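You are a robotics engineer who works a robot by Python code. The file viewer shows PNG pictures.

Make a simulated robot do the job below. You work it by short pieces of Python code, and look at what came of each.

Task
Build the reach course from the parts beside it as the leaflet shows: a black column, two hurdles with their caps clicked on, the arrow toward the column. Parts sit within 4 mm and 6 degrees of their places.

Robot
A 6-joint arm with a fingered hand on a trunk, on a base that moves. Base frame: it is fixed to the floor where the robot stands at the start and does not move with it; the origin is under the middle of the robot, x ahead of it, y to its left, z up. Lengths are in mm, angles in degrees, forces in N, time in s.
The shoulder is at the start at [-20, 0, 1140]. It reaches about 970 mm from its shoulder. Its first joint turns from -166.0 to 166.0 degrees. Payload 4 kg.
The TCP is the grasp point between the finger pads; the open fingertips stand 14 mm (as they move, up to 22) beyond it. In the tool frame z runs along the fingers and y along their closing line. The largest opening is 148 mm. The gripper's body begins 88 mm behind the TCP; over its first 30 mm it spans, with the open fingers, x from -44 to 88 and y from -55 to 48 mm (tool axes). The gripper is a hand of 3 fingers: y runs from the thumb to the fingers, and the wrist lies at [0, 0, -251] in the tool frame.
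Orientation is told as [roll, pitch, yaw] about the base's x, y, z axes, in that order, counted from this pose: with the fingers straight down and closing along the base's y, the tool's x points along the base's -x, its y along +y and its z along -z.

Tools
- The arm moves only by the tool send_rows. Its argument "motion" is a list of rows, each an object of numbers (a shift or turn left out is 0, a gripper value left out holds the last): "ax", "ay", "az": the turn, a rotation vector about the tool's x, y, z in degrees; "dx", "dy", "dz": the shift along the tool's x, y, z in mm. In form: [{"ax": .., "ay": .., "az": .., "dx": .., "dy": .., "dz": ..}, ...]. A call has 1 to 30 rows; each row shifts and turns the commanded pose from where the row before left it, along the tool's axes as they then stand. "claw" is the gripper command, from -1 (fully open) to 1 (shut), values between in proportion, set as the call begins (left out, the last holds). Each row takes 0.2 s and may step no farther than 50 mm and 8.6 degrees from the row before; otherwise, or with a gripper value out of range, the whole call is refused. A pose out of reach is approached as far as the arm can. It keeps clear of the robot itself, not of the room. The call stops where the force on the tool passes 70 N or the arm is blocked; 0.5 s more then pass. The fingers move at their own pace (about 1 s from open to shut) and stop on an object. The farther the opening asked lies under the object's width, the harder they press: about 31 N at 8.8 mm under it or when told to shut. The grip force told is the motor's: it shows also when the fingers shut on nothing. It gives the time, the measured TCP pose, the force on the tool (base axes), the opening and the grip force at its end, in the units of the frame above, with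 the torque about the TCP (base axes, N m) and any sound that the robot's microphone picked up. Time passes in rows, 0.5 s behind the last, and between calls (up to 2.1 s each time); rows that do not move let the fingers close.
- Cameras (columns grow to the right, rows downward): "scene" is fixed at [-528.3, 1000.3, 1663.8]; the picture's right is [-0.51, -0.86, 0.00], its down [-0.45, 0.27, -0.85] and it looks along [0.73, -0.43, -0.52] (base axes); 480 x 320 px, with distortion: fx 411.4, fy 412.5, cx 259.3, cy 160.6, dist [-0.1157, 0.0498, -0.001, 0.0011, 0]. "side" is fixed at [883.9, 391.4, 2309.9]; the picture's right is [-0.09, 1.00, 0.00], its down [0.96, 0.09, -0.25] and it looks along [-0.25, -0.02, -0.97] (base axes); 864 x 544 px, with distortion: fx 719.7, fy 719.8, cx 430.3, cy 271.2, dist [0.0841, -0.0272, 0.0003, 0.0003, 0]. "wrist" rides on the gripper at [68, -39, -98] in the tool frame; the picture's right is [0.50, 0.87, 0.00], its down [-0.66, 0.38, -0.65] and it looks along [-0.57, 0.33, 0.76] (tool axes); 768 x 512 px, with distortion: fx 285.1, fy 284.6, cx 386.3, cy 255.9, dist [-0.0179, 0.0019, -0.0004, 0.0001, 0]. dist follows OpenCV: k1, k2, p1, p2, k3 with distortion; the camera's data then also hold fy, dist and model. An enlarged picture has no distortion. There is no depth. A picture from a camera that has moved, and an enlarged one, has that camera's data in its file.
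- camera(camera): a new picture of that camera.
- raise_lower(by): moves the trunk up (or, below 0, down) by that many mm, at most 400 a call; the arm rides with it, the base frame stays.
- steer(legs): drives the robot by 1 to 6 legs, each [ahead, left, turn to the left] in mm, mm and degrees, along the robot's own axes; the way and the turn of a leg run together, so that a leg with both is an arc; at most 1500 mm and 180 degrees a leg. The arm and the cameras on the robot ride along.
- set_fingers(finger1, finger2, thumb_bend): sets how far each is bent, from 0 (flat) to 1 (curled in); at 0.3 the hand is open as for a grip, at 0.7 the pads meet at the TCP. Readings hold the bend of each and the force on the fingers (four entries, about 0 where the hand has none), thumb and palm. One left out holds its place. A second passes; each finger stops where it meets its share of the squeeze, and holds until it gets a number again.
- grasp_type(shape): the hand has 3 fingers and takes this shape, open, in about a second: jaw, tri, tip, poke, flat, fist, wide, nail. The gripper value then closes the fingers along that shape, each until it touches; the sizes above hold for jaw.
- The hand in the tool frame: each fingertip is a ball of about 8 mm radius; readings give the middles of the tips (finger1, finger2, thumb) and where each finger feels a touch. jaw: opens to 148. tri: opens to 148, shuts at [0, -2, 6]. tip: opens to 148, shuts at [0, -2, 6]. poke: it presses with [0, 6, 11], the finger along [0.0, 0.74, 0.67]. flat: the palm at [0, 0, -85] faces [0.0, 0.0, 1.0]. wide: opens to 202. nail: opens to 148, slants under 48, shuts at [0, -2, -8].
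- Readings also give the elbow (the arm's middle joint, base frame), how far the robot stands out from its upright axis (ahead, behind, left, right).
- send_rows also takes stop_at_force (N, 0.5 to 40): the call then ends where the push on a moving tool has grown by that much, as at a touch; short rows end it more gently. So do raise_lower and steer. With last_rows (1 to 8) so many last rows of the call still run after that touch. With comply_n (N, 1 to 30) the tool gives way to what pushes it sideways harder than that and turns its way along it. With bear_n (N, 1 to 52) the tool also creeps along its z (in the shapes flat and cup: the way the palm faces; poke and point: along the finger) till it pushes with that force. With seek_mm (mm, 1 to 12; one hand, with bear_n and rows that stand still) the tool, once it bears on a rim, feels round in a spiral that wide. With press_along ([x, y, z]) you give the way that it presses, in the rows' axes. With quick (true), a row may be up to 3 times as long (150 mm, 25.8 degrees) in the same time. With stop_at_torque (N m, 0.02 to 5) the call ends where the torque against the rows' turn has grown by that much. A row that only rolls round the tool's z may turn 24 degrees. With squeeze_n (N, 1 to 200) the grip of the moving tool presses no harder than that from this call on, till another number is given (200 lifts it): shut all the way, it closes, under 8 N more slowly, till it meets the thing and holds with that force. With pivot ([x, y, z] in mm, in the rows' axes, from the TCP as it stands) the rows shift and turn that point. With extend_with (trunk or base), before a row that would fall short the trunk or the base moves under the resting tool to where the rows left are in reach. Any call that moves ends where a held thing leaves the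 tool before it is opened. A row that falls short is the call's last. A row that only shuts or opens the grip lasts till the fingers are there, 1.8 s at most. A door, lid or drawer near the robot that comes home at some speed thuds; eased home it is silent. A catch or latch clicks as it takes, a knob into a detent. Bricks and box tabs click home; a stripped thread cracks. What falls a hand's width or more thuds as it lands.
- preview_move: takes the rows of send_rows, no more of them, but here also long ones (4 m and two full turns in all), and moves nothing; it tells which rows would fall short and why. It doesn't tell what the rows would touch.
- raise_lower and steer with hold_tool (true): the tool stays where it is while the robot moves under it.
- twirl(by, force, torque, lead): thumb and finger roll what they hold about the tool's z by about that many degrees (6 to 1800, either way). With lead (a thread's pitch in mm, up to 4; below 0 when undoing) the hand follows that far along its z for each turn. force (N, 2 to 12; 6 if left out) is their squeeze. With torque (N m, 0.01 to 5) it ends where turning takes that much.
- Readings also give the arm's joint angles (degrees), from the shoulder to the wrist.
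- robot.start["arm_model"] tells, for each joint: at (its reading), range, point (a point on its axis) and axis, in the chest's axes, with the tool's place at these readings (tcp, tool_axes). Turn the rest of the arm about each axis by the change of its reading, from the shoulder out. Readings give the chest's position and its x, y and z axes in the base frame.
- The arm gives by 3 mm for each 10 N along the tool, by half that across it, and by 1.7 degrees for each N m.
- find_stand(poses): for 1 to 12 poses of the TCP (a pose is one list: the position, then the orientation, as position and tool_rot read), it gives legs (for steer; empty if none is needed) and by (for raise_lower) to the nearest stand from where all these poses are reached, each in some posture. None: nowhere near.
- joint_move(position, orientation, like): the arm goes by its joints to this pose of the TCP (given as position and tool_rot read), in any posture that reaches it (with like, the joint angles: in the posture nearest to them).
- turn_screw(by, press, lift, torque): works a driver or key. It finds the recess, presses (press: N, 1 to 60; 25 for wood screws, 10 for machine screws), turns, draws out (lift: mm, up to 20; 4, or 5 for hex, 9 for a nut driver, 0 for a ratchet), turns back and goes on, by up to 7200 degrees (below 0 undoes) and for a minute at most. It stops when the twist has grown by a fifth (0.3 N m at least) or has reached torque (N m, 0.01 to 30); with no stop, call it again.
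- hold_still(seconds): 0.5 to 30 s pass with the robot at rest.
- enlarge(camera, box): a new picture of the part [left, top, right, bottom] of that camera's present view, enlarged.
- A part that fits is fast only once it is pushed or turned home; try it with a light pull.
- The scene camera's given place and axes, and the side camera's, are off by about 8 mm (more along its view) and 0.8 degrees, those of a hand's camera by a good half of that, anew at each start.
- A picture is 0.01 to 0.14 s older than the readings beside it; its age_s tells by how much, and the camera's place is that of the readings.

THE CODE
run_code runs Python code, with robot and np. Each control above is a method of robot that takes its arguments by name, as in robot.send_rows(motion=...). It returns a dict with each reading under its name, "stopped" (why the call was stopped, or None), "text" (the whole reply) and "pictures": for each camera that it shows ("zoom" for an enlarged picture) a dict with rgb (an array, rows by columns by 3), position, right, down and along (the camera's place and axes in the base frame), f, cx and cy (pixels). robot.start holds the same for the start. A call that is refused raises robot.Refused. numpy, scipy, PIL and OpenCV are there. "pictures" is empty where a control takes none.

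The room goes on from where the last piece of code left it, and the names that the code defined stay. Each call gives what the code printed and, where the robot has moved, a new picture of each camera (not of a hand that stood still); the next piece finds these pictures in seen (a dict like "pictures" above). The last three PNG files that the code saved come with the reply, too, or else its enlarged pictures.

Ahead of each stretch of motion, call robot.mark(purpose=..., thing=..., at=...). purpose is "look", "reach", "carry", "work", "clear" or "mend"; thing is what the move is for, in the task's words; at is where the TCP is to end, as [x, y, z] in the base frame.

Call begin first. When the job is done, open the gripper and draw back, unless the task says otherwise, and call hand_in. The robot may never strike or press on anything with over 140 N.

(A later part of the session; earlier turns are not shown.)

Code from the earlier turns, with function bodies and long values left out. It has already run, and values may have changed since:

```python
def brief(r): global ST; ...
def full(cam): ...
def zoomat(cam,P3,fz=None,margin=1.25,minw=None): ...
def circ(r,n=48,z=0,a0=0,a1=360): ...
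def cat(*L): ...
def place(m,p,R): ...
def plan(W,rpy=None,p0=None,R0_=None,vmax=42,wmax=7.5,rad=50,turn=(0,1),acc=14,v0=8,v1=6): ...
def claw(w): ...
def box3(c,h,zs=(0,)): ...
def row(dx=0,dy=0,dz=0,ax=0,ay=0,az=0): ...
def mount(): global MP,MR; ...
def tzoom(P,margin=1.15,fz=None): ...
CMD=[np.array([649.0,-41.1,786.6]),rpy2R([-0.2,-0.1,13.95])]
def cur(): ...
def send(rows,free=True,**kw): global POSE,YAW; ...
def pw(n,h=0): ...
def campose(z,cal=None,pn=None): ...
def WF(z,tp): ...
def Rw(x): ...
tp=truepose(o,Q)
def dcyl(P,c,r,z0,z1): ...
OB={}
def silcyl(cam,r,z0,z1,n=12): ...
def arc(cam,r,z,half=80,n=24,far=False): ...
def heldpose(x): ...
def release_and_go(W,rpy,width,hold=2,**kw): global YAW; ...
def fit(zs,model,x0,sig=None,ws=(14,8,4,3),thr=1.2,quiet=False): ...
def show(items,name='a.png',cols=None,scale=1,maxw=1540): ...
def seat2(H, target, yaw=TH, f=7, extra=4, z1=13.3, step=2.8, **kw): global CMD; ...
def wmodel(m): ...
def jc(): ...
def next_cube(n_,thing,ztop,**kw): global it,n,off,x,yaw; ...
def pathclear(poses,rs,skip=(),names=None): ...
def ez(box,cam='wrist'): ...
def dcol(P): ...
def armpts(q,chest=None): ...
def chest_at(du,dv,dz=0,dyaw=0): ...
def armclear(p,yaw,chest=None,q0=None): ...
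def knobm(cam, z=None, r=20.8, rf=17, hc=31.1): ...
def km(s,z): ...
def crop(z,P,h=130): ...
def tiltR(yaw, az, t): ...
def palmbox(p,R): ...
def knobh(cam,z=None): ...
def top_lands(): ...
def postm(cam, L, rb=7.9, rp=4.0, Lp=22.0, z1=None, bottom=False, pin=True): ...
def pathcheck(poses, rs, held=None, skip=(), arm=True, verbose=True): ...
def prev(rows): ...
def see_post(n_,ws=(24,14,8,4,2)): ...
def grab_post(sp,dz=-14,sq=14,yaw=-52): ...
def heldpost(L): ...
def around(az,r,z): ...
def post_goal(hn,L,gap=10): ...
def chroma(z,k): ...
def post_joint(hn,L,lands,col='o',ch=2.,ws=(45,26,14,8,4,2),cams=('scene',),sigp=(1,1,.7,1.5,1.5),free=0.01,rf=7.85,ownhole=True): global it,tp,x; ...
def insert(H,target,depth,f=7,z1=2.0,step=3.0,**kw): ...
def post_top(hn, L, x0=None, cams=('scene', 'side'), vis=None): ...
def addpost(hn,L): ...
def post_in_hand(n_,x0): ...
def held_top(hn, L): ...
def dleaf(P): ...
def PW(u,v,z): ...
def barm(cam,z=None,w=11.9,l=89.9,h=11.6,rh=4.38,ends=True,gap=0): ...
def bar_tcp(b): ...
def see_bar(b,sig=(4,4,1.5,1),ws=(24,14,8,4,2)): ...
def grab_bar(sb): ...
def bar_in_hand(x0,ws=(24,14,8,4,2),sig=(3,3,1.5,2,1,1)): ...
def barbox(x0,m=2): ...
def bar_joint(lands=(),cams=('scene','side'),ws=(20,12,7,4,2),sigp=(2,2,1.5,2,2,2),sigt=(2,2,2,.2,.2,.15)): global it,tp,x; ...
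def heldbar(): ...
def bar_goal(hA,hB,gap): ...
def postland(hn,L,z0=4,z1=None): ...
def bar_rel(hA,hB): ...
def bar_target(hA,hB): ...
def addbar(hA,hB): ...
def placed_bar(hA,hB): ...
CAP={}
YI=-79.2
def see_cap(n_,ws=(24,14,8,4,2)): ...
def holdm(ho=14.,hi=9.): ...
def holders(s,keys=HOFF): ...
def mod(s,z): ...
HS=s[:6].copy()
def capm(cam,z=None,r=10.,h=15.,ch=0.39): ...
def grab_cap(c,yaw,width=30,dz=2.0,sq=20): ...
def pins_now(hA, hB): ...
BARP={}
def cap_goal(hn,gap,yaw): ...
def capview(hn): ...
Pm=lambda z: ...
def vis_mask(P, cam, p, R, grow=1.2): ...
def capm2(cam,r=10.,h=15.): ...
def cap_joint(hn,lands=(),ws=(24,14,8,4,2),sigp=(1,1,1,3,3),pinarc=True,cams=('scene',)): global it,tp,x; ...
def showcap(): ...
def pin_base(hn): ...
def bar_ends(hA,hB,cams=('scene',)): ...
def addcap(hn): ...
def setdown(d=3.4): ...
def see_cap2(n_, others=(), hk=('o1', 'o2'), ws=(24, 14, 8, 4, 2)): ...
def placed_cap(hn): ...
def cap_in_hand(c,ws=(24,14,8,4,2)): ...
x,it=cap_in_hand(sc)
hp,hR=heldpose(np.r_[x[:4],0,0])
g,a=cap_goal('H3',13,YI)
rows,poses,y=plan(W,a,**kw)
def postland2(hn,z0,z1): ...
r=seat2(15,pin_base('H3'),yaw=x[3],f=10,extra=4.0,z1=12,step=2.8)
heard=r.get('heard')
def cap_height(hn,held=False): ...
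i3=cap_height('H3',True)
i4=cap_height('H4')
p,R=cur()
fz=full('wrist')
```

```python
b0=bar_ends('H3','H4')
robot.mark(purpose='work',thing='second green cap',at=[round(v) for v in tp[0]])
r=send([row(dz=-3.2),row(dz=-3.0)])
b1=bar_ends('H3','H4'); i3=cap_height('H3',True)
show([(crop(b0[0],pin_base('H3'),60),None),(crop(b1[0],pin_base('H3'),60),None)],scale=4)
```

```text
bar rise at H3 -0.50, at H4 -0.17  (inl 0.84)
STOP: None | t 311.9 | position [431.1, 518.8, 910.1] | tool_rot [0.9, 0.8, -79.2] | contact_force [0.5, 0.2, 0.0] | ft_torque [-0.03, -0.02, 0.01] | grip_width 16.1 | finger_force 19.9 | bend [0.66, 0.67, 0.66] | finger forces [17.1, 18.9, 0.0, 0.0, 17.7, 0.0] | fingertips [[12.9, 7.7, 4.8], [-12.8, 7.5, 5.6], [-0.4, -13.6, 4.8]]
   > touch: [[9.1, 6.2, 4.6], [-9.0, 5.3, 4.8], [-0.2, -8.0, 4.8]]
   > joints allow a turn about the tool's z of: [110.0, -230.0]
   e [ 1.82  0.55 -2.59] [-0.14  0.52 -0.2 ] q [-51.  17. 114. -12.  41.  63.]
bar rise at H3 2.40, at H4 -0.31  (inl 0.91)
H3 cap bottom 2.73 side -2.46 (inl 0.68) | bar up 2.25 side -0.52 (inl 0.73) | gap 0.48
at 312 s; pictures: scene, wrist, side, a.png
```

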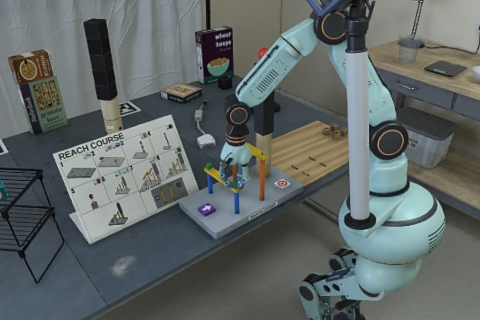

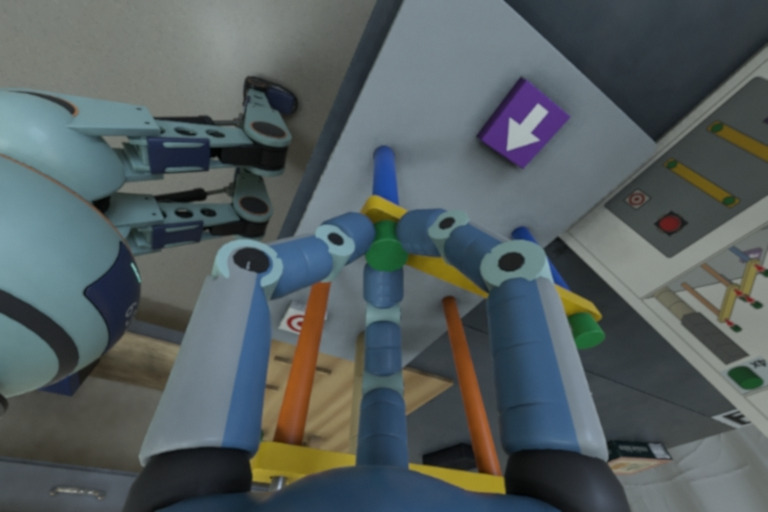

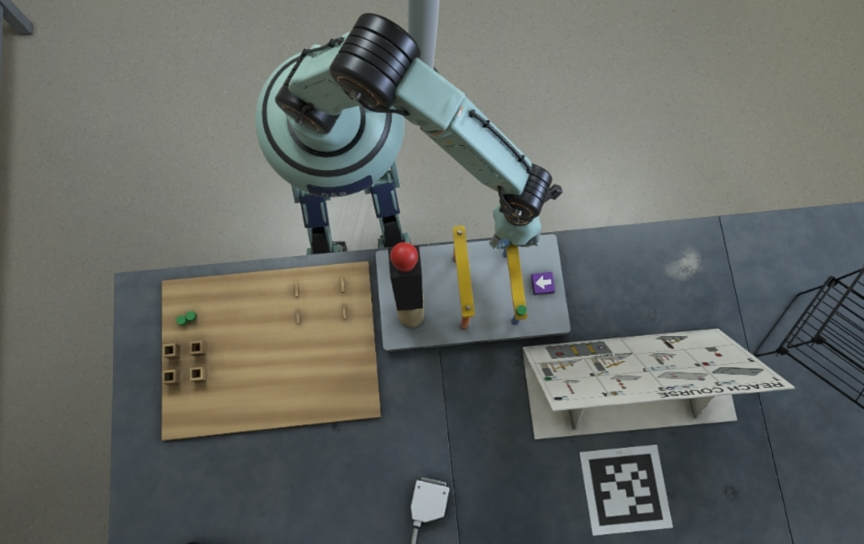

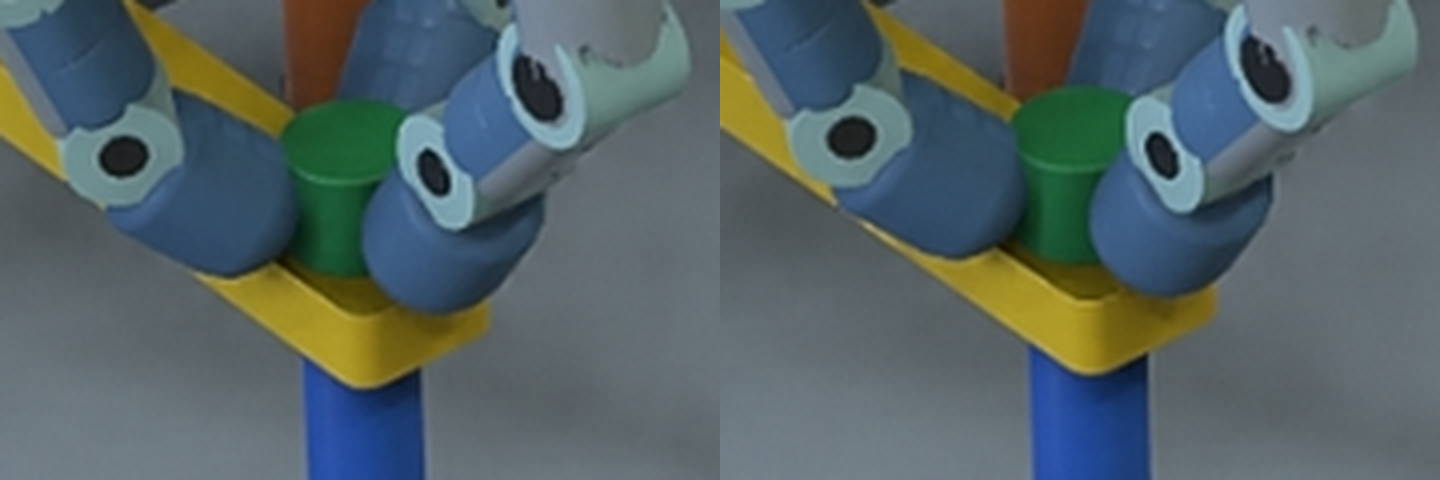

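```python
def remeasure_caps(ns):
    z=zoomat('side',box3(CAP['B'],40,(0,-15)))
    for n_ in ns:
        m=capm(campose(z)[0]-CAP[n_]); s=fit([z],lambda s,z:place(m,np.r_[s,782.4],np.eye(3)),CAP[n_][:2],[3,3],ws=(10,6,4,2),quiet=True)
        print(n_,'moved',s-CAP[n_][:2],'inl %.2f'%fit.q[0]); CAP[n_]=np.r_[s,782.4]
        OB['cap'+n_]=lambda P,c=CAP[n_]: dcyl(P,c,10,767,782.5)
remeasure_caps('AB'); dAB=CAP['B']-CAP['A']; YA=np.degrees(np.arctan2(dAB[1],dAB[0]))-210; print(YA,np.linalg.norm(dAB))
r=setdown(3.8); assert not r['stopped']
addcap('H3'); CMD[0]=pin_base('H3')+[0,0,15.5]-cur()[1]@hp; p,R=cur()
c=CAP['A']; hov=c+[0,0,38]; zc=1025
W=[p+[0,0,85],PW(-30,50,zc),PW(-42,-35,zc),around(212,152,zc-15),hov+[-15,35,45],hov]
kw=dict(rad=[35,40,40,60,30],v0=5,vmax=47,turn=(0.1,0.8))
rows,poses,y=plan(W,[0,0,YA],**kw); print(len(rows)); cl=pathcheck(poses,(26,26,26)); print(cl)
cl=pathcheck(poses,(26,26,26),verbose=False,skip=('C3','B3','P3'))
assert prev(rows) and cl[0]>15 and cl[2]>20
robot.mark(purpose='reach',thing='third green cap',at=[round(c[0]),round(c[1]),round(c[2]+2)])
r=release_and_go(W,[0,0,YA],36,2,**kw)
sc,i1=see_cap2('A',hk=('o1','o2','b2'))
i2=placed_cap('H3')+placed_cap('H4')
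show(i1); show(i2,scale=5,name='b.png')
```

```text
A moved [0.1  0.13] inl 0.90
B moved [0.08 0.03] inl 0.95
-88.74590514752362 21.237447097765493
STOP: None | t 312.8 | position [431.5, 517.9, 907.2] | tool_rot [0.9, 0.8, -79.2] | contact_force [-0.5, -0.4, 3.5] | ft_torque [-0.01, -0.01, -0.03] | grip_width 16.1 | finger_force 20.0 | bend [0.66, 0.67, 0.66] | finger forces [17.9, 19.2, 0.0, 0.0, 17.8, 0.0] | fingertips [[12.9, 7.7, 4.8], [-11.8, 7.0, 4.4], [-0.4, -13.6, 4.8]]
   > touch: [[9.1, 6.1, 5.5], [-8.1, 5.0, 6.2], [-0.3, -8.5, 5.2]]
   > joints allow a turn about the tool's z of: [110.0, -230.0]
   e [ 1.69 -0.56 -1.04] [-0.11  0.39 -0.15] q [-51.  18. 114. -12.  41.  63.]
21
hand 5C3 24C3 49B1 41P1 31P1 35P1 45B1 69col 66col 70col 82col 110col 136col 162col 172ho2 133ho2 100ho2 74capB 51ho2 32capA 25capB
arm 145 150 154 140 122 103 88 75 72 75 91 118 152 189 227 252 258 257 258 259 261
q range [-52. -20. 105. -12.  36. -46.] [ 49.  33. 141.  13.  55.  63.]
(4.457178633744839, 999, 71.35471473969959)
preview: every row is in reach
23 rows STOP: None | t 318.6 | position [638.4, -163.2, 820.8] | tool_rot [-0.3, -0.1, -88.5] | contact_force [0.3, 0.0, -0.8] | ft_torque [0.03, -0.01, -0.02] | grip_width 39.0 | finger_force 0.1 | bend [0.6, 0.6, 0.59] | finger forces [0.0, 0.1, 0.1, 0.0, 0.0, 0.0] | fingertips [[21.7, 14.9, 5.6], [-23.2, 12.8, 4.7], [-0.6, -25.5, 5.4]]
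   > joints allow a turn about the tool's z of: [210.0, -120.0]
   e [ 1.11 -0.68  0.4 ] [-0.11  0.3   0.25] q [ 49.  33. 105.  12.  36. -46.]
fit [-1.84 -0.31  1.48  0.37 -0.04] inl 0.80 med 0.48
reading - true [-1.   -0.82  1.78]
fit [430.87 519.56 906.03   0.    -0.57  -1.66] inl 0.94 med 0.29
cap top rel. to the hole (u,v,z) [  0.06   0.2  118.12] tilt [-0.57 -1.66]
fit [577.49 547.6  906.12  -0.    -1.15  -1.73] inl 0.92 med 0.25
cap top rel. to the hole (u,v,z) [ -0.66   0.24 118.21] tilt [-1.15 -1.73]
at 319 s; pictures: scene, wrist, side, a.png, b.png
```

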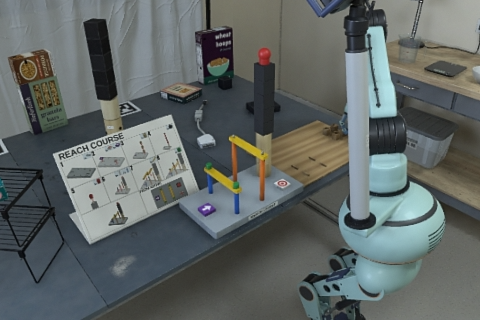

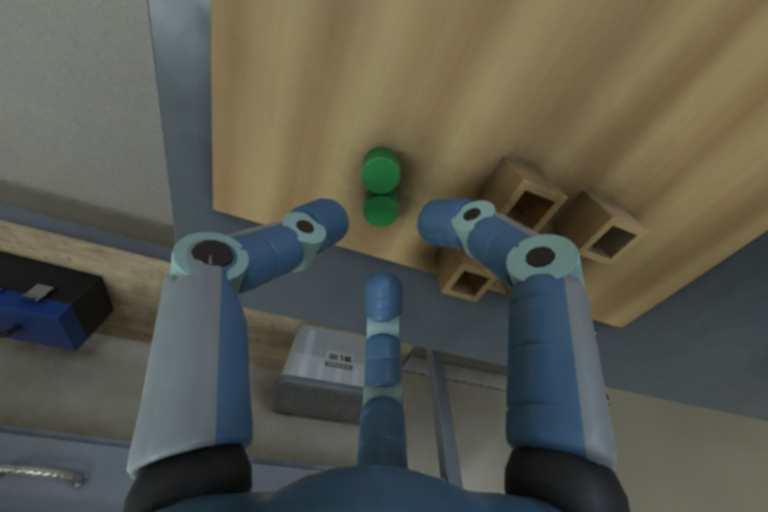

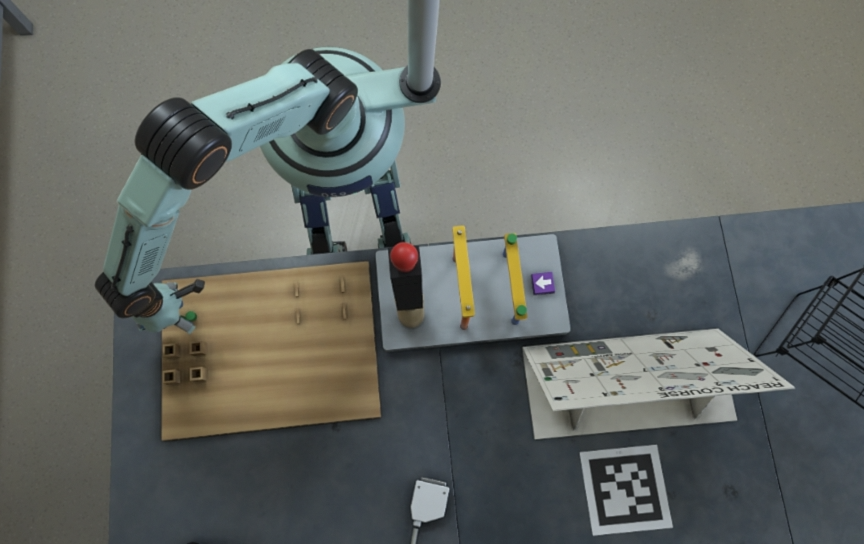

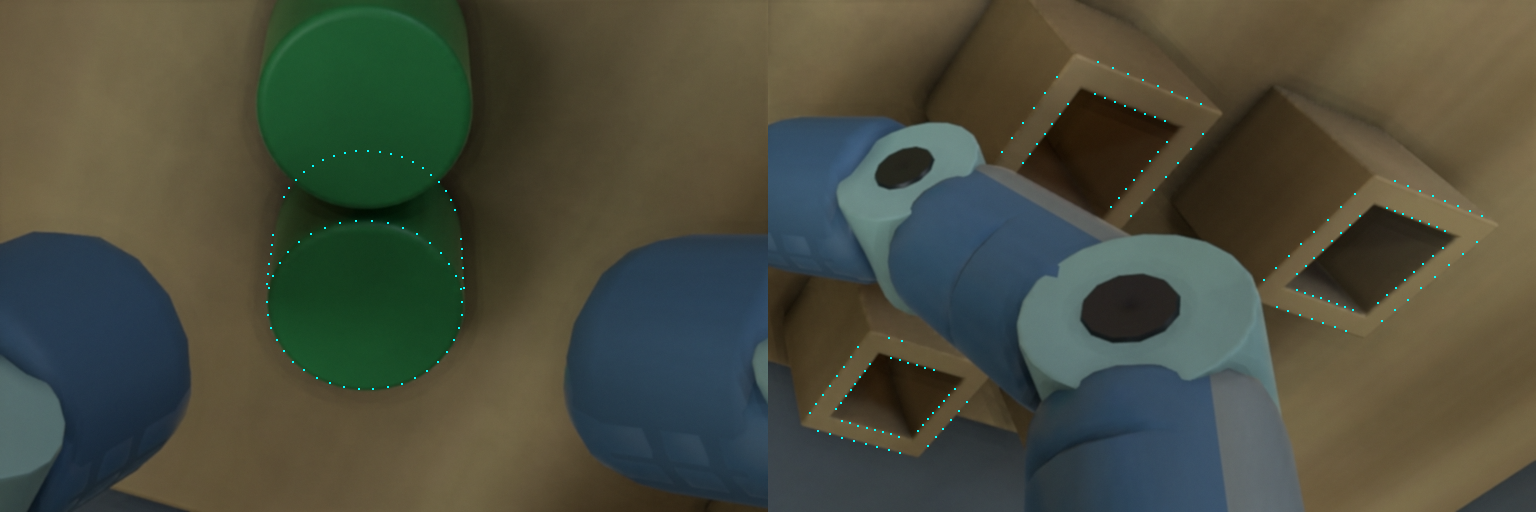

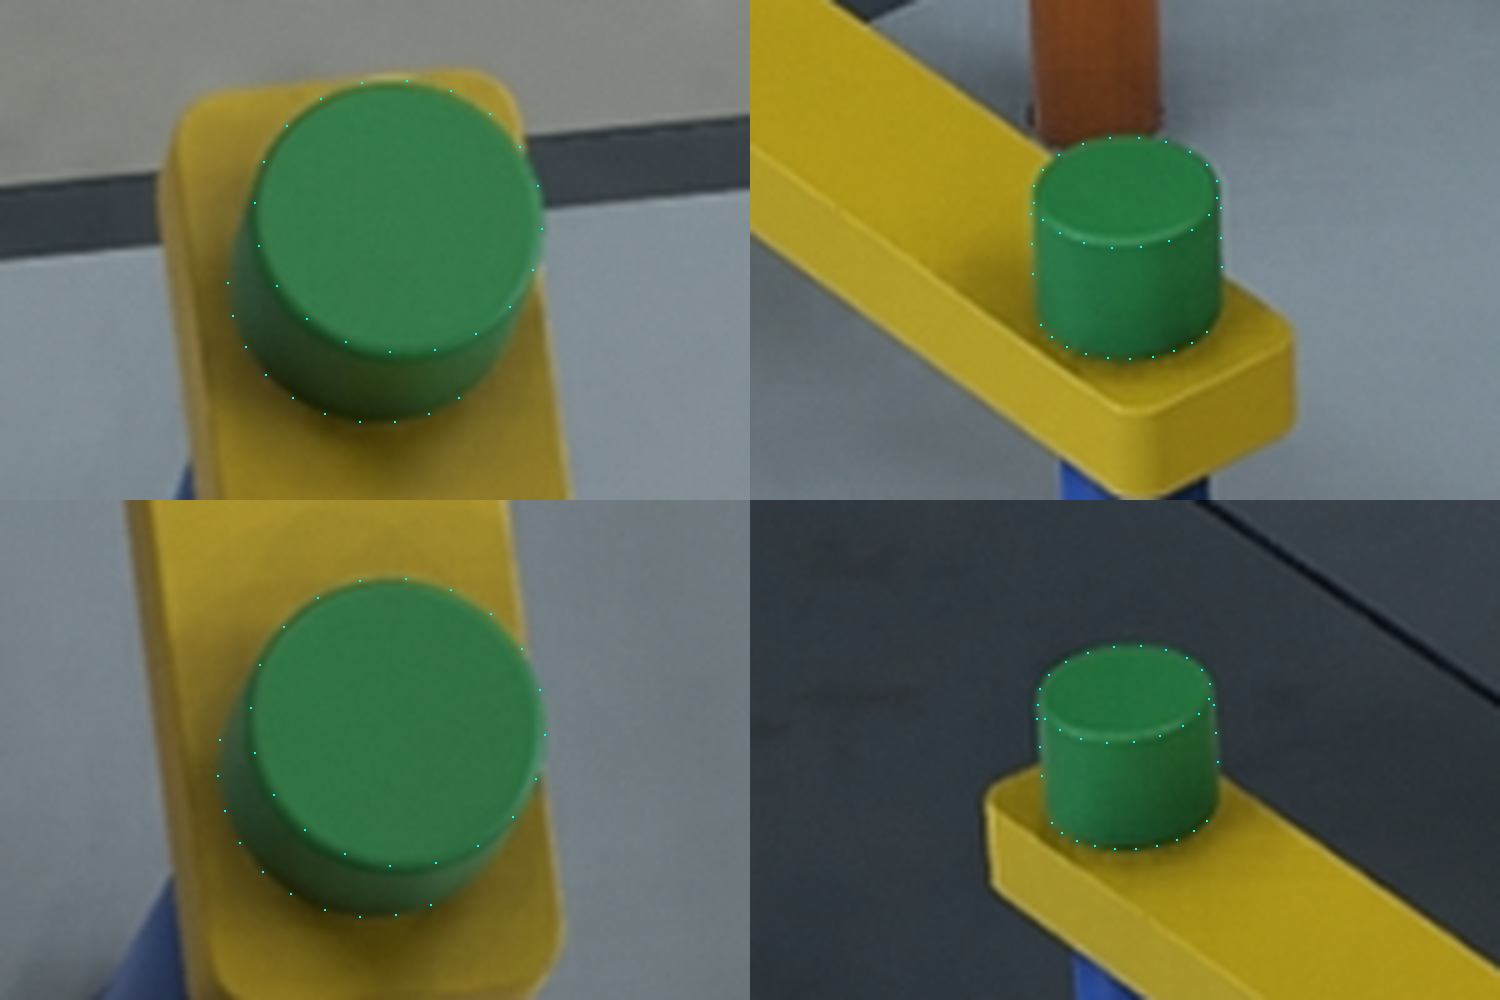

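```python
r=grab_cap(sc-0.7*dAB/21.2,YA,width=30,dz=2.4); assert min(np.array(r['finger forces'])[[0,1,4]])>5
p,R=cur(); w=WF(tzoom((box3(sc,16,(0,-15))-p)@R,1.15),(p,R)); cw=campose(w)[0]
tc=np.mean(ST['fingertips'],0); c=np.r_[(p+R@np.r_[tc[:2]*1.5,0])[:2],sc[2]+1]
m=cat(circ(9.75,72,-0.2)); k=vis_mask(m[0]+c,cw,p,R,0); m=(m[0][k],m[1][k])
s=fit([w],lambda s,z:place(m,s,np.eye(3)),c,[2,2,1],ws=(24,14,8,4,2)); x=np.r_[s,0,0,0]; print('in tool',(x[:3]-p)@R); it=[(w,m[0]+s)]
hp,hR=heldpose(x); OB.pop('capA')
_=pins_now('H1','H2')
g,a=cap_goal('H1',13,YI); zc=1035
W=[p+[0,0,70],around(212,152,zc-15),np.r_[g[:2]+[-5,-45],zc+3],np.r_[g[:2],zc],g]
kw=dict(rad=[35,60,30,15],v0=3,vmax=46,turn=(0.15,0.8),acc=12)
rows,poses,y=plan(W,a,**kw); print(len(rows),g,a)
cl=pathcheck(poses,(16,16,16)); print(cl); prev(rows); show(it)
```

```text
STOP: None | t 320.4 | position [636.8, -164.2, 787.3] | tool_rot [-0.2, -0.2, -88.7] | contact_force [-0.7, 0.3, -0.3] | ft_torque [0.01, 0.0, -0.02] | grip_width 29.4 | finger_force 0.2 | bend [0.62, 0.62, 0.62] | finger forces [0.1, 0.0, 0.1, 0.1, 0.0, 0.1] | fingertips [[20.3, 11.3, 6.0], [-19.8, 10.6, 6.2], [-0.1, -22.2, 6.2]]
   > joints allow a turn about the tool's z of: [220.0, -120.0]
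   e [-1.22 -1.04  2.5 ] [-0.2   0.2   0.05] q [ 49.  36. 106.  14.  32. -47.]
STOP: None | t 321.8 | position [636.6, -164.1, 787.4] | tool_rot [-0.2, -0.2, -88.7] | contact_force [-0.5, 0.1, 0.1] | ft_torque [-0.01, -0.01, 0.03] | grip_width 15.6 | finger_force 20.1 | bend [0.67, 0.66, 0.66] | finger forces [17.9, 18.0, 0.0, 0.0, 18.0, 0.0] | fingertips [[11.5, 8.7, 5.1], [-13.1, 6.5, 5.1], [-0.2, -14.4, 5.1]]
   > mean force: [-0.13, 0.12, 0.0]
   > touch: [[7.9, 4.7, 4.9], [-8.6, 5.6, 4.7], [0.4, -8.8, 5.0]]
   > joints allow a turn about the tool's z of: [220.0, -120.0]
   e [-1.12 -0.68  1.98] [-0.15  0.15  0.03] q [ 49.  36. 106.  14.  32. -47.]
fit [ 638.   -163.53  782.88] inl 0.90 med 0.52
in tool [0.05 0.57 3.04]
fit [524.8  424.54 969.79 190.68   1.15   0.11] inl 0.87 med 0.35
bar rel (u,v,z) [-0.5  -0.75 -0.42] yaw -0.1260562120698978 tilt [1.15 0.11]
H1 pin rel [ -0.09   0.03 182.42] inl 0.91
H2 pin rel [ -0.76   0.04 180.9 ] inl 0.82
19 [ 450.84  411.17 1010.03] [ -0.09  -0.09 -79.2 ]
hand 1capB 19capB 49capB 73capB 95capB 127ho2 163ho2 182col 153col 132col 101col 79col 65col 57col 54col 50P1 40P1 28P1 17P1
arm 260 260 260 258 257 261 241 208 171 136 105 83 71 65 61 69 77 79 75
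q range [-42. -21. 105.  -8.  33. -47.] [ 49.  36. 140.  14.  58.  50.]
(-0.2689538807694003, 999, 61.054741962174376)
preview: every row is in reach
at 322 s; pictures: scene, wrist, side, a.png
```

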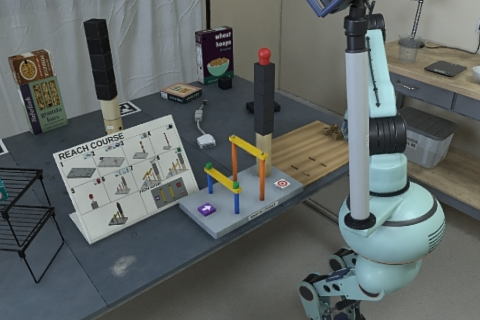

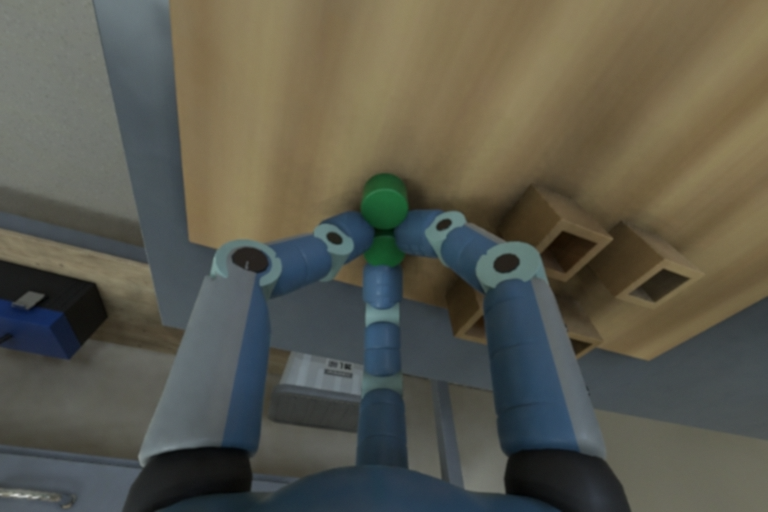

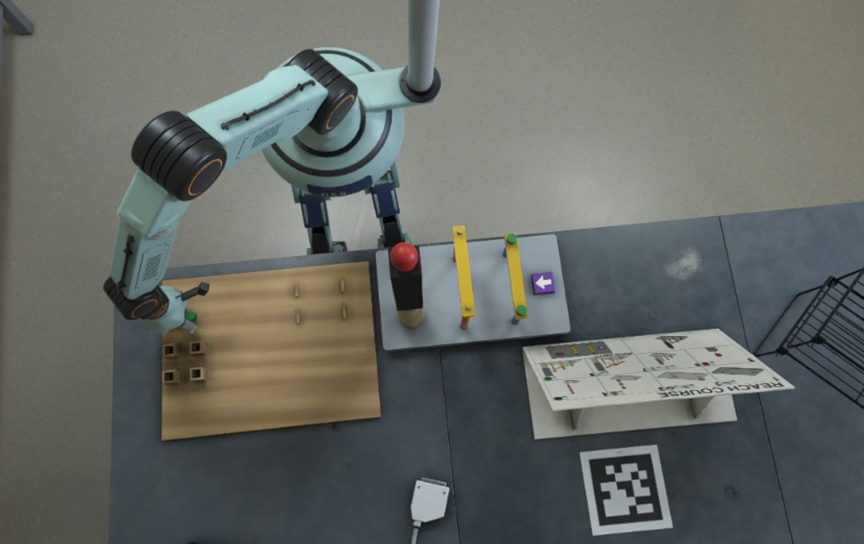

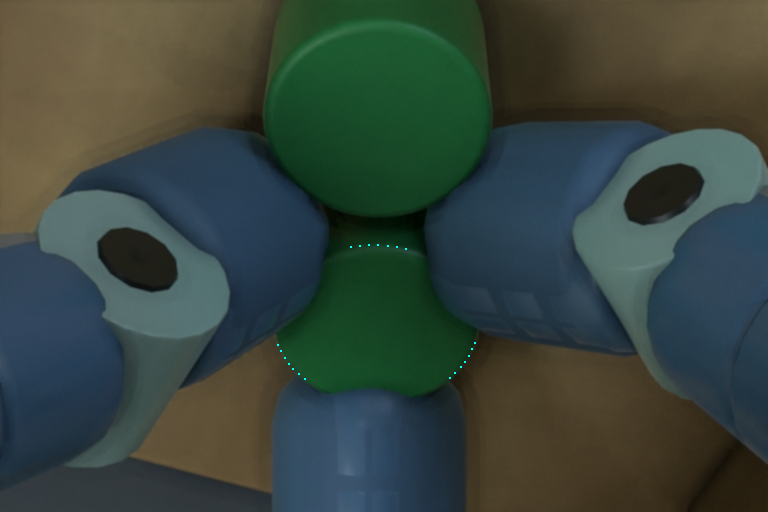

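```python
p,R=cur(); fz=full('wrist'); cw=p+R@MP
mh=holders(HS,('o1','o2','b2')); k=vis_mask(mh[0],cw,p,R); mh=(mh[0][k],mh[1][k])
zs=[WF(tzoom((mh[0]-p)@R,1.15,fz),(p,R)),WF(tzoom((box3(CAP['B'],14,(0,-15))-p)@R,1.15,fz),(p,R))]
zs[0]['m']=mh; zs[1]['m']=place(capm(cw-CAP['B']),CAP['B'],np.eye(3))
s=fit(zs,lambda s,z:(z['m'][0]+s[:3]+(np.r_[s[3:5],0] if z is zs[1] else 0),z['m'][1]),np.zeros(5),[3,3,3,.7,.7],ws=(16,8,4,2)); print(fit.sd)
print('true tcp',p-s[:3],'cap top in tool z',p[2]-s[2]-782.4,'tips z',[t[2] for t in ST['fingertips']])
show([(z,z['m'][0]+s[:3]+(np.r_[s[3:5],0] if z is zs[1] else 0)) for z in zs])
```

```text
fit [ 0.1  -0.16 -0.99  0.49 -0.43] inl 0.86 med 0.49
[0.12 0.04 0.09 0.1  0.04]
true tcp [ 637.34 -163.43  786.9 ] cap top in tool z 4.504564906624182 tips z [5.1, 5.1, 5.1]
at 322 s; pictures: a.png
```

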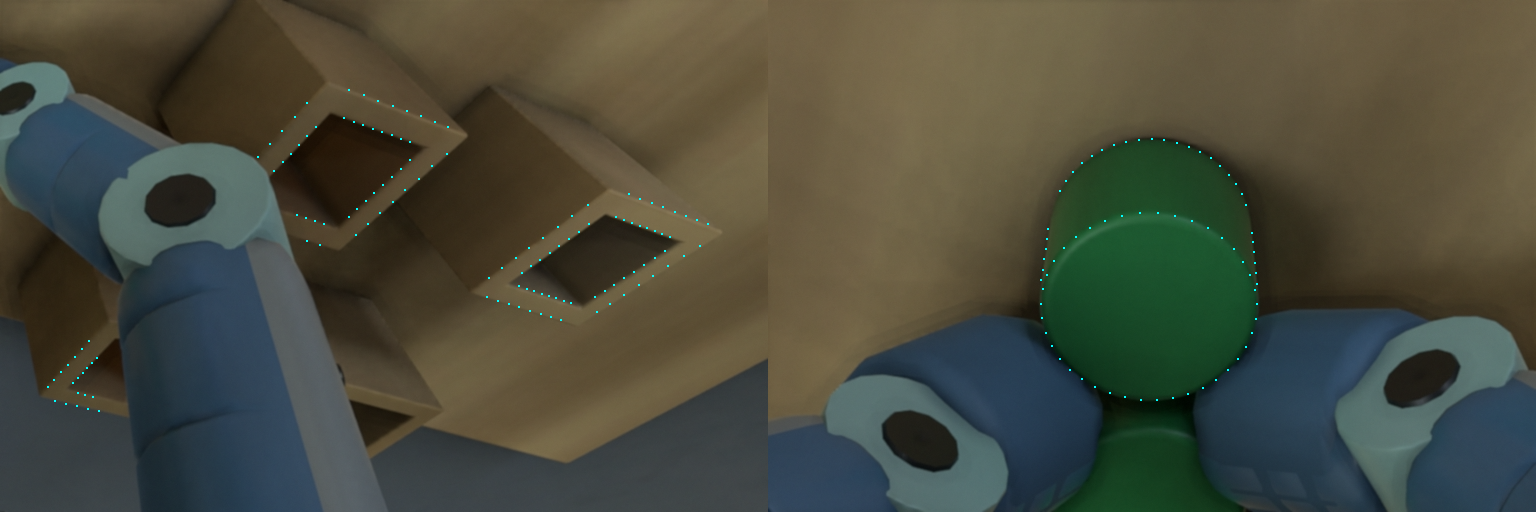

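```python
CMD[0]=p-s[:3]
robot.mark(purpose='mend',thing='third green cap',at=[round(CMD[0][0]),round(CMD[0][1]),round(CMD[0][2]-2.7)])
r=send([row(),row(dz=1.4),row(dz=1.3)],claw=claw(26))
r=send([row()]*3,claw=1,squeeze_n=20); assert min(np.array(r['finger forces'])[[0,1,4]])>5
p,R=cur(); fz=full('wrist'); cw=p+R@MP
mh=holders(HS,('o1','o2','b2')); k=vis_mask(mh[0],cw,p,R); mh=(mh[0][k],mh[1][k])
zs=[WF(tzoom((mh[0]-p)@R,1.15,fz),(p,R)),WF(tzoom((box3(CAP['B'],14,(0,-15))-p)@R,1.15,fz),(p,R))]
zs[0]['m']=mh; zs[1]['m']=place(capm(cw-CAP['B']),CAP['B'],np.eye(3))
s=fit(zs,lambda s,z:(z['m'][0]+s[:3]+(np.r_[s[3:5],0] if z is zs[1] else 0),z['m'][1]),np.zeros(5),[3,3,3,1,1],ws=(16,8,4,2))
print('true tcp',p-s[:3],'cap top in tool z',p[2]-s[2]-782.4,'tips z',[t[2] for t in ST['fingertips']])
CMD[0]=p-s[:3]; p,R=cur()
w=WF(tzoom((box3(sc,16,(0,-15))-p)@R,1.15),(p,R)); cw=campose(w)[0]
tc=np.mean(ST['fingertips'],0); c=np.r_[(p+R@np.r_[tc[:2]*1.5,0])[:2],783]
m=cat(circ(9.75,72,-0.2)); k=vis_mask(m[0]+c,cw,p,R,0); m=(m[0][k],m[1][k])
s=fit([w],lambda s,z:place(m,s,np.eye(3)),c,[2,2,1],ws=(24,14,8,4,2)); x=np.r_[s,0,0,0]; print('in tool',(x[:3]-p)@R); show([(w,m[0]+s)])
hp,hR=heldpose(x)
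```

```text
STOP: None | t 323.3 | position [636.6, -162.6, 786.4] | tool_rot [-0.2, -0.2, -88.7] | contact_force [0.6, 0.4, -0.6] | ft_torque [0.0, 0.0, -0.02] | grip_width 27.6 | finger_force 0.0 | bend [0.63, 0.63, 0.62] | finger forces [0.0, 0.0, 0.0, 0.0, 0.0, 0.0] | fingertips [[18.3, 10.8, 6.3], [-18.0, 10.0, 4.8], [-0.4, -21.5, 5.2]]
   > joints allow a turn about the tool's z of: [220.0, -120.0]
   e [-0.73  0.84  2.2 ] [-0.11  0.11  0.03] q [ 49.  37. 106.  14.  32. -47.]
STOP: None | t 324.8 | position [636.5, -162.5, 786.4] | tool_rot [-0.2, -0.2, -88.7] | contact_force [0.8, 0.2, -0.2] | ft_torque [-0.03, 0.03, 0.01] | grip_width 18.3 | finger_force 20.2 | bend [0.67, 0.67, 0.65] | finger forces [17.0, 16.9, 0.0, 0.0, 17.1, 0.0] | fingertips [[12.1, 8.6, 4.3], [-12.8, 6.8, 4.2], [-0.1, -14.3, 5.4]]
   > mean force: [-0.01, 0.4, 0.12]
   > touch: [[8.0, 4.2, 4.6], [-9.0, 4.9, 4.8], [0.4, -8.6, 4.9]]
   > joints allow a turn about the tool's z of: [220.0, -120.0]
   e [-0.65  0.73  1.65] [-0.09  0.08  0.02] q [ 49.  37. 106.  14.  32. -47.]
fit [-0.14  0.43  0.59  0.37 -0.52] inl 0.83 med 0.48
true tcp [ 637.12 -163.47  784.58] cap top in tool z 2.1760277645213364 tips z [4.3, 4.2, 5.4]
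fit [ 637.3  -163.19  784.5 ] inl 1.00 med 0.25
in tool [0.28 0.18 0.08]
at 325 s; pictures: scene, wrist, side, a.png
```

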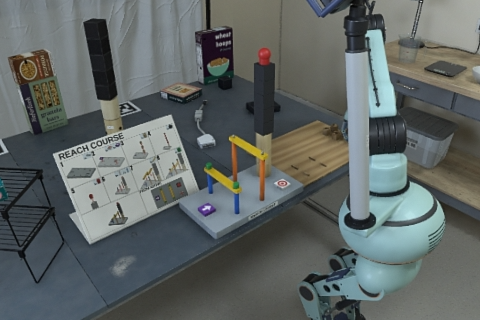

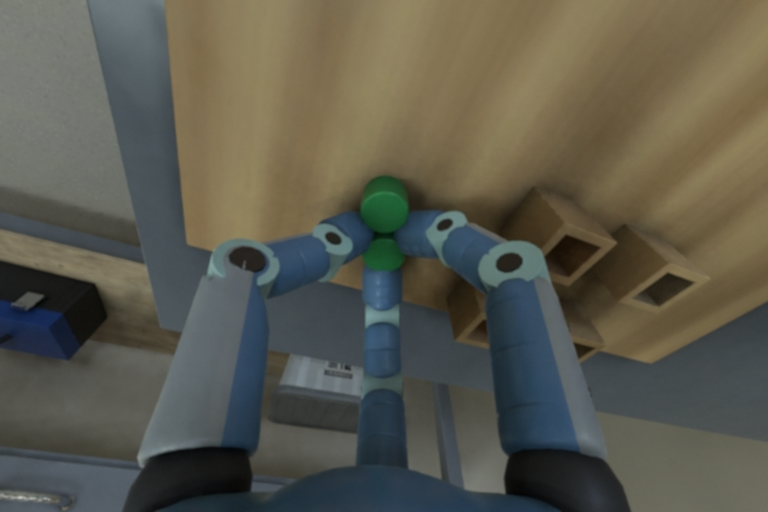

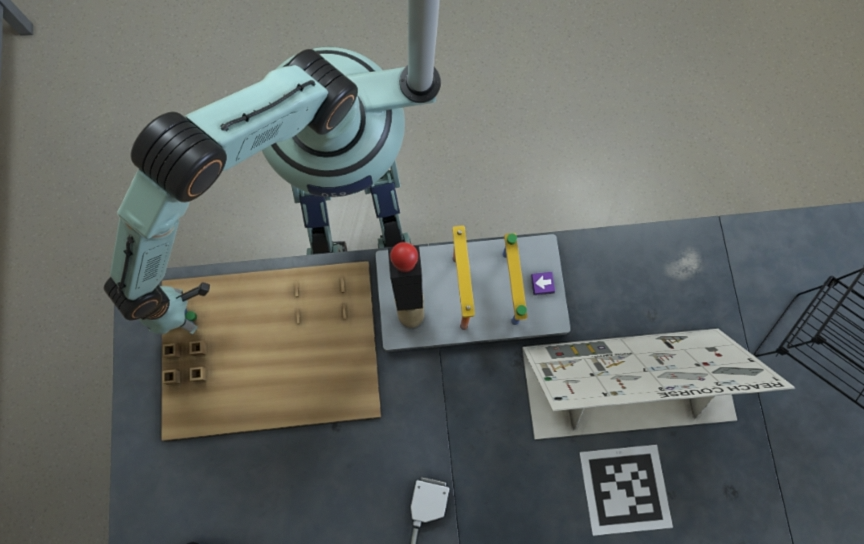

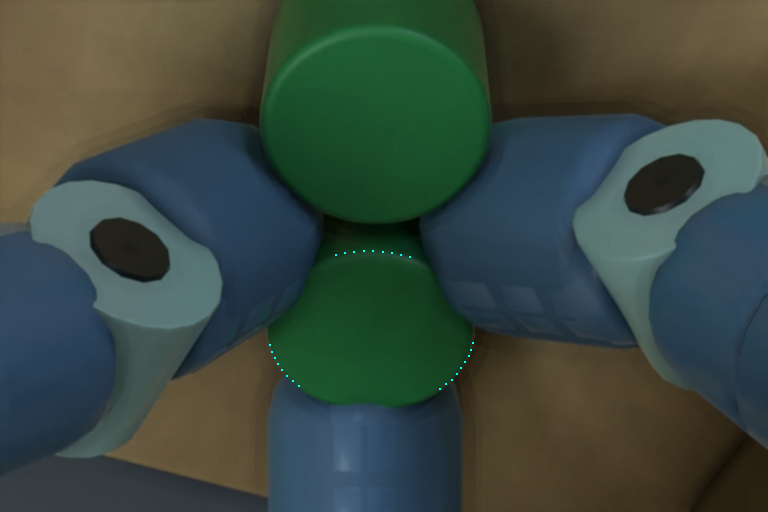

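```python
hp=hp+[0,0,0.6]
g,a=cap_goal('H1',12,YI); p,R=cur()
W=[p+[0,0,70],around(212,152,zc-15),np.r_[g[:2]+[-5,-45],zc+3],np.r_[g[:2],zc],g]
rows,poses,y=plan(W,a,**kw); cl=pathcheck(poses[1:],(16,16,16),verbose=False,skip=('capB',)); print(cl); assert prev(rows) and cl[0]>10
robot.mark(purpose='carry',thing='third green cap',at=[round(g[0]),round(g[1]),round(g[2]-21)])
r=send(rows)
rr=cap_joint('H1',[postland2('H1',2,140)],sigp=(.7,.7,1,2,2))
CMD[0]=tp[0].copy(); CMD[1]=tp[1].copy(); rr=cap_joint('H1',[postland2('H1',2,140)],ws=(6,4,2),sigp=(.7,.7,1,2,2))
show([(crop(it[1][0],x[:3]+[0,0,-12],50),it[1][1][::2])],scale=5,name='b.png'); show([it[0]]+it[2:])
```

```text
(13.747478210071606, 999, 60.541203329357245)
preview: every row is in reach
STOP: None | t 329.1 | position [453.1, 413.4, 1007.5] | tool_rot [-0.5, -0.1, -79.6] | contact_force [0.1, 0.2, -0.7] | ft_torque [0.0, -0.02, 0.01] | grip_width 18.1 | finger_force 20.4 | bend [0.67, 0.67, 0.66] | finger forces [17.1, 16.2, 0.0, 0.0, 16.3, 0.0] | fingertips [[12.4, 6.9, 4.2], [-12.8, 6.8, 4.2], [-0.1, -14.3, 5.4]]
   > touch: [[9.1, 5.3, 3.6], [-8.8, 4.7, 4.8], [-0.5, -8.9, 5.1]]
   > joints allow a turn about the tool's z of: [120.0, -220.0]
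   e [1.84 2.39 0.83] [-0.03  0.36 -0.4 ] q [-42.  -2. 121.  -8.  54.  50.]
fit [ 0.2   0.76 -0.35 -0.02  0.27 -0.33 -0.31  0.53  0.   -0.79 -0.7 ] inl 0.84 med 0.31
   sd [0.13 0.16 0.28 0.04 0.03 0.04 0.14 0.14 0.2  1.11 0.62]
true tcp [ 451.92  412.37 1006.53] [ -0.49  -0.09 -79.63] in tool [-0.03  0.71  0.68]
cap bottom rel. to pin axis / bar top (u,v,z) [ 1.53  0.72 21.06] tilt [-0.57 -0.55]
fit [-0.08  0.41  0.45 -0.09  0.01 -0.09 -0.22  0.11  0.22  0.19  0.55] inl 0.85 med 0.27
   sd [0.13 0.16 0.27 0.04 0.03 0.04 0.14 0.1  0.19 0.92 0.71]
true tcp [ 451.84  412.78 1006.98] [ -0.52  -0.18 -79.72] in tool [-0.24  0.82  0.9 ]
cap bottom rel. to pin axis / bar top (u,v,z) [ 1.58  1.04 21.28] tilt [-0.16 -0.25]
at 329 s; pictures: scene, wrist, side, b.png, a.png
```

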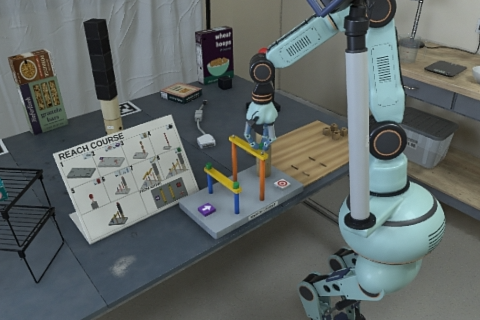

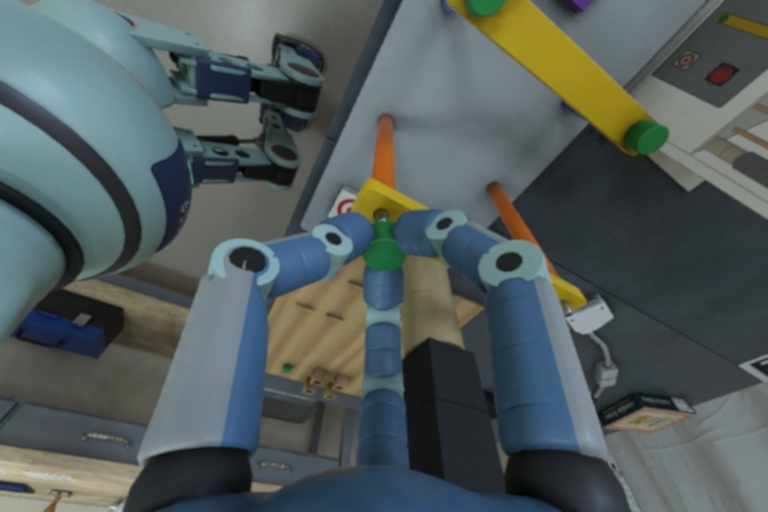

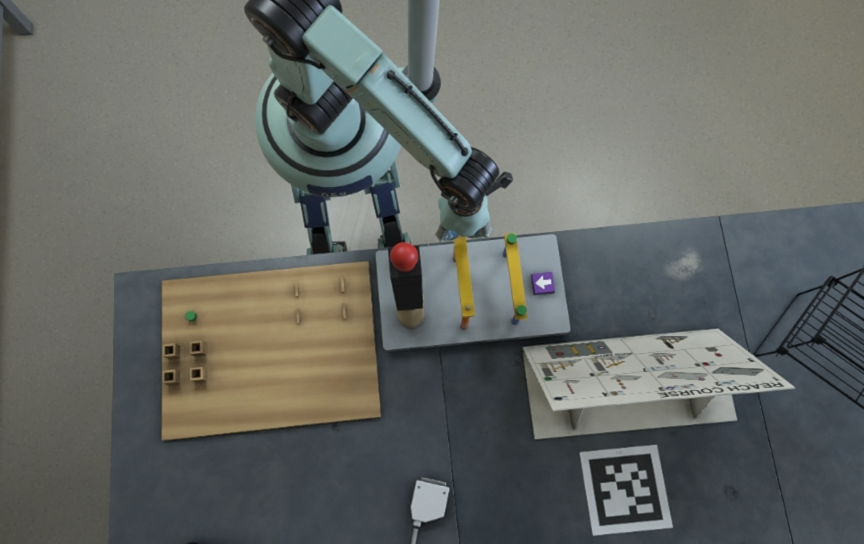

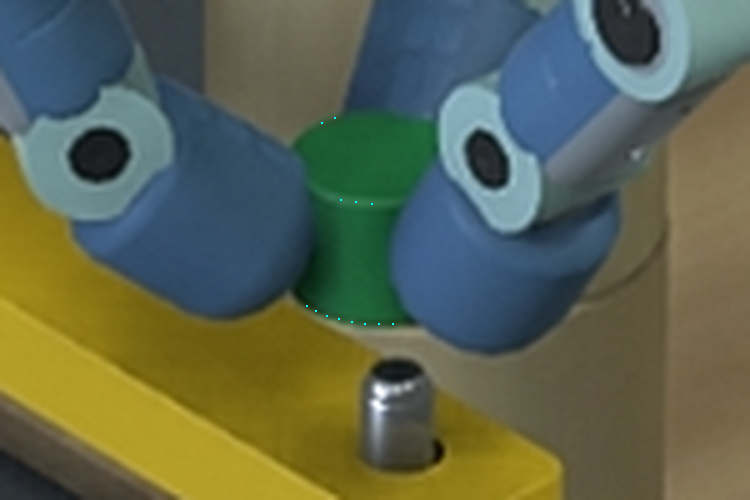

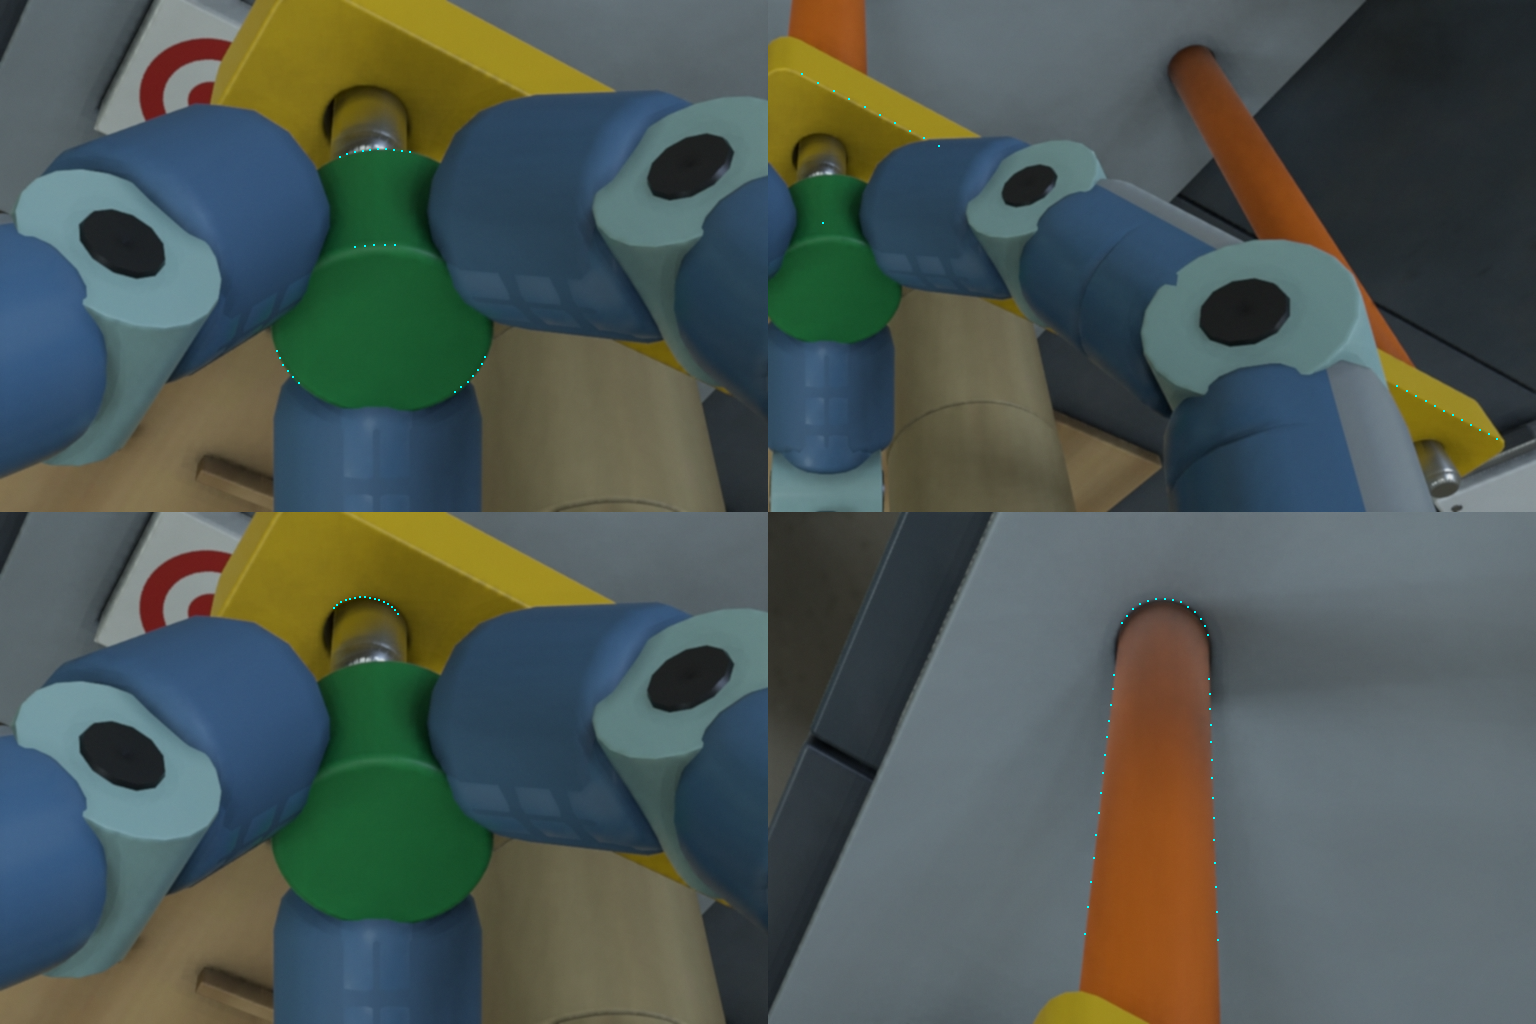

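```python
def press_and_pull(hn,hA,hB,thing):
    r=seat2(15,pin_base(hn),yaw=x[3],f=10,extra=3.6,z1=12,step=2.8); heard=r.get('heard'); print('heard',heard)
    CMD[0]=pin_base(hn)+[0,0,15.9]-cur()[1]@hp
    i0=cap_height(hn,True); b0=bar_ends(hA,hB)
    if not heard or 'snap' not in str(heard): show([i0],scale=5.5); return False
    up_=3.3+0.3*max(r['contact_force'][2],0) if not r['stopped'] else 3.0
    robot.mark(purpose='work',thing=thing,at=[round(v) for v in CMD[0]])
    r=send([row(dz=-up_/2),row(dz=-up_/2)])
    b1=bar_ends(hA,hB); i1=cap_height(hn,True)
    show([(crop(b0[0],pin_base(hn),60),None),(crop(b1[0],pin_base(hn),60),None)],scale=4); return True
ok=press_and_pull('H1','H1','H2','third green cap')
```

```text
STOP: None | t 331.2 | position [452.5, 411.5, 987.0] | tool_rot [-0.3, 0.1, -79.7] | contact_force [-0.4, 0.6, 9.2] | ft_torque [-0.01, 0.01, 0.03] | grip_width 18.5 | finger_force 19.7 | bend [0.67, 0.67, 0.65] | finger forces [18.5, 18.4, 0.0, 0.0, 18.4, 0.0] | fingertips [[12.6, 6.5, 4.0], [-12.8, 6.8, 4.2], [0.1, -14.1, 4.3]]
   > touch: [[8.5, 4.1, 3.6], [-8.5, 4.7, 3.8], [-0.3, -8.0, 3.8]]
   > joints allow a turn about the tool's z of: [120.0, -220.0]
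   > heard: snap
   e [1.95 0.09 4.9 ] [ 0.16 -0.41  0.02] q [-42.  -1. 124.  -8.  50.  50.]
heard snap
H1 cap bottom 0.62 side -2.20 (inl 0.67) | bar up 0.23 side -0.18 (inl 0.96) | gap 0.39
bar rise at H1 0.23, at H2 0.02  (inl 1.00)
STOP: None | t 331.8 | position [451.4, 410.0, 988.2] | tool_rot [-0.4, -0.2, -79.6] | contact_force [-0.5, 0.4, -1.0] | ft_torque [0.03, 0.01, 0.03] | grip_width 18.5 | finger_force 19.9 | bend [0.67, 0.67, 0.65] | finger forces [18.0, 17.8, 0.0, 0.0, 17.5, 0.1] | fingertips [[11.9, 7.0, 5.1], [-12.8, 6.8, 4.2], [0.1, -14.1, 4.3]]
   > touch: [[8.0, 4.8, 4.9], [-8.5, 5.1, 3.8], [-0.4, -9.0, 4.3]]
   > joints allow a turn about the tool's z of: [120.0, -220.0]
   e [ 0.83 -1.41 -4.46] [-0.31  0.04  0.1 ] q [-42.  -1. 124.  -8.  51.  50.]
bar rise at H1 2.42, at H2 0.73  (inl 0.83)
H1 cap bottom 2.12 side -1.16 (inl 0.85) | bar up 1.66 side 0.79 (inl 0.83) | gap 0.46
at 332 s; pictures: scene, wrist, side, a.png
```

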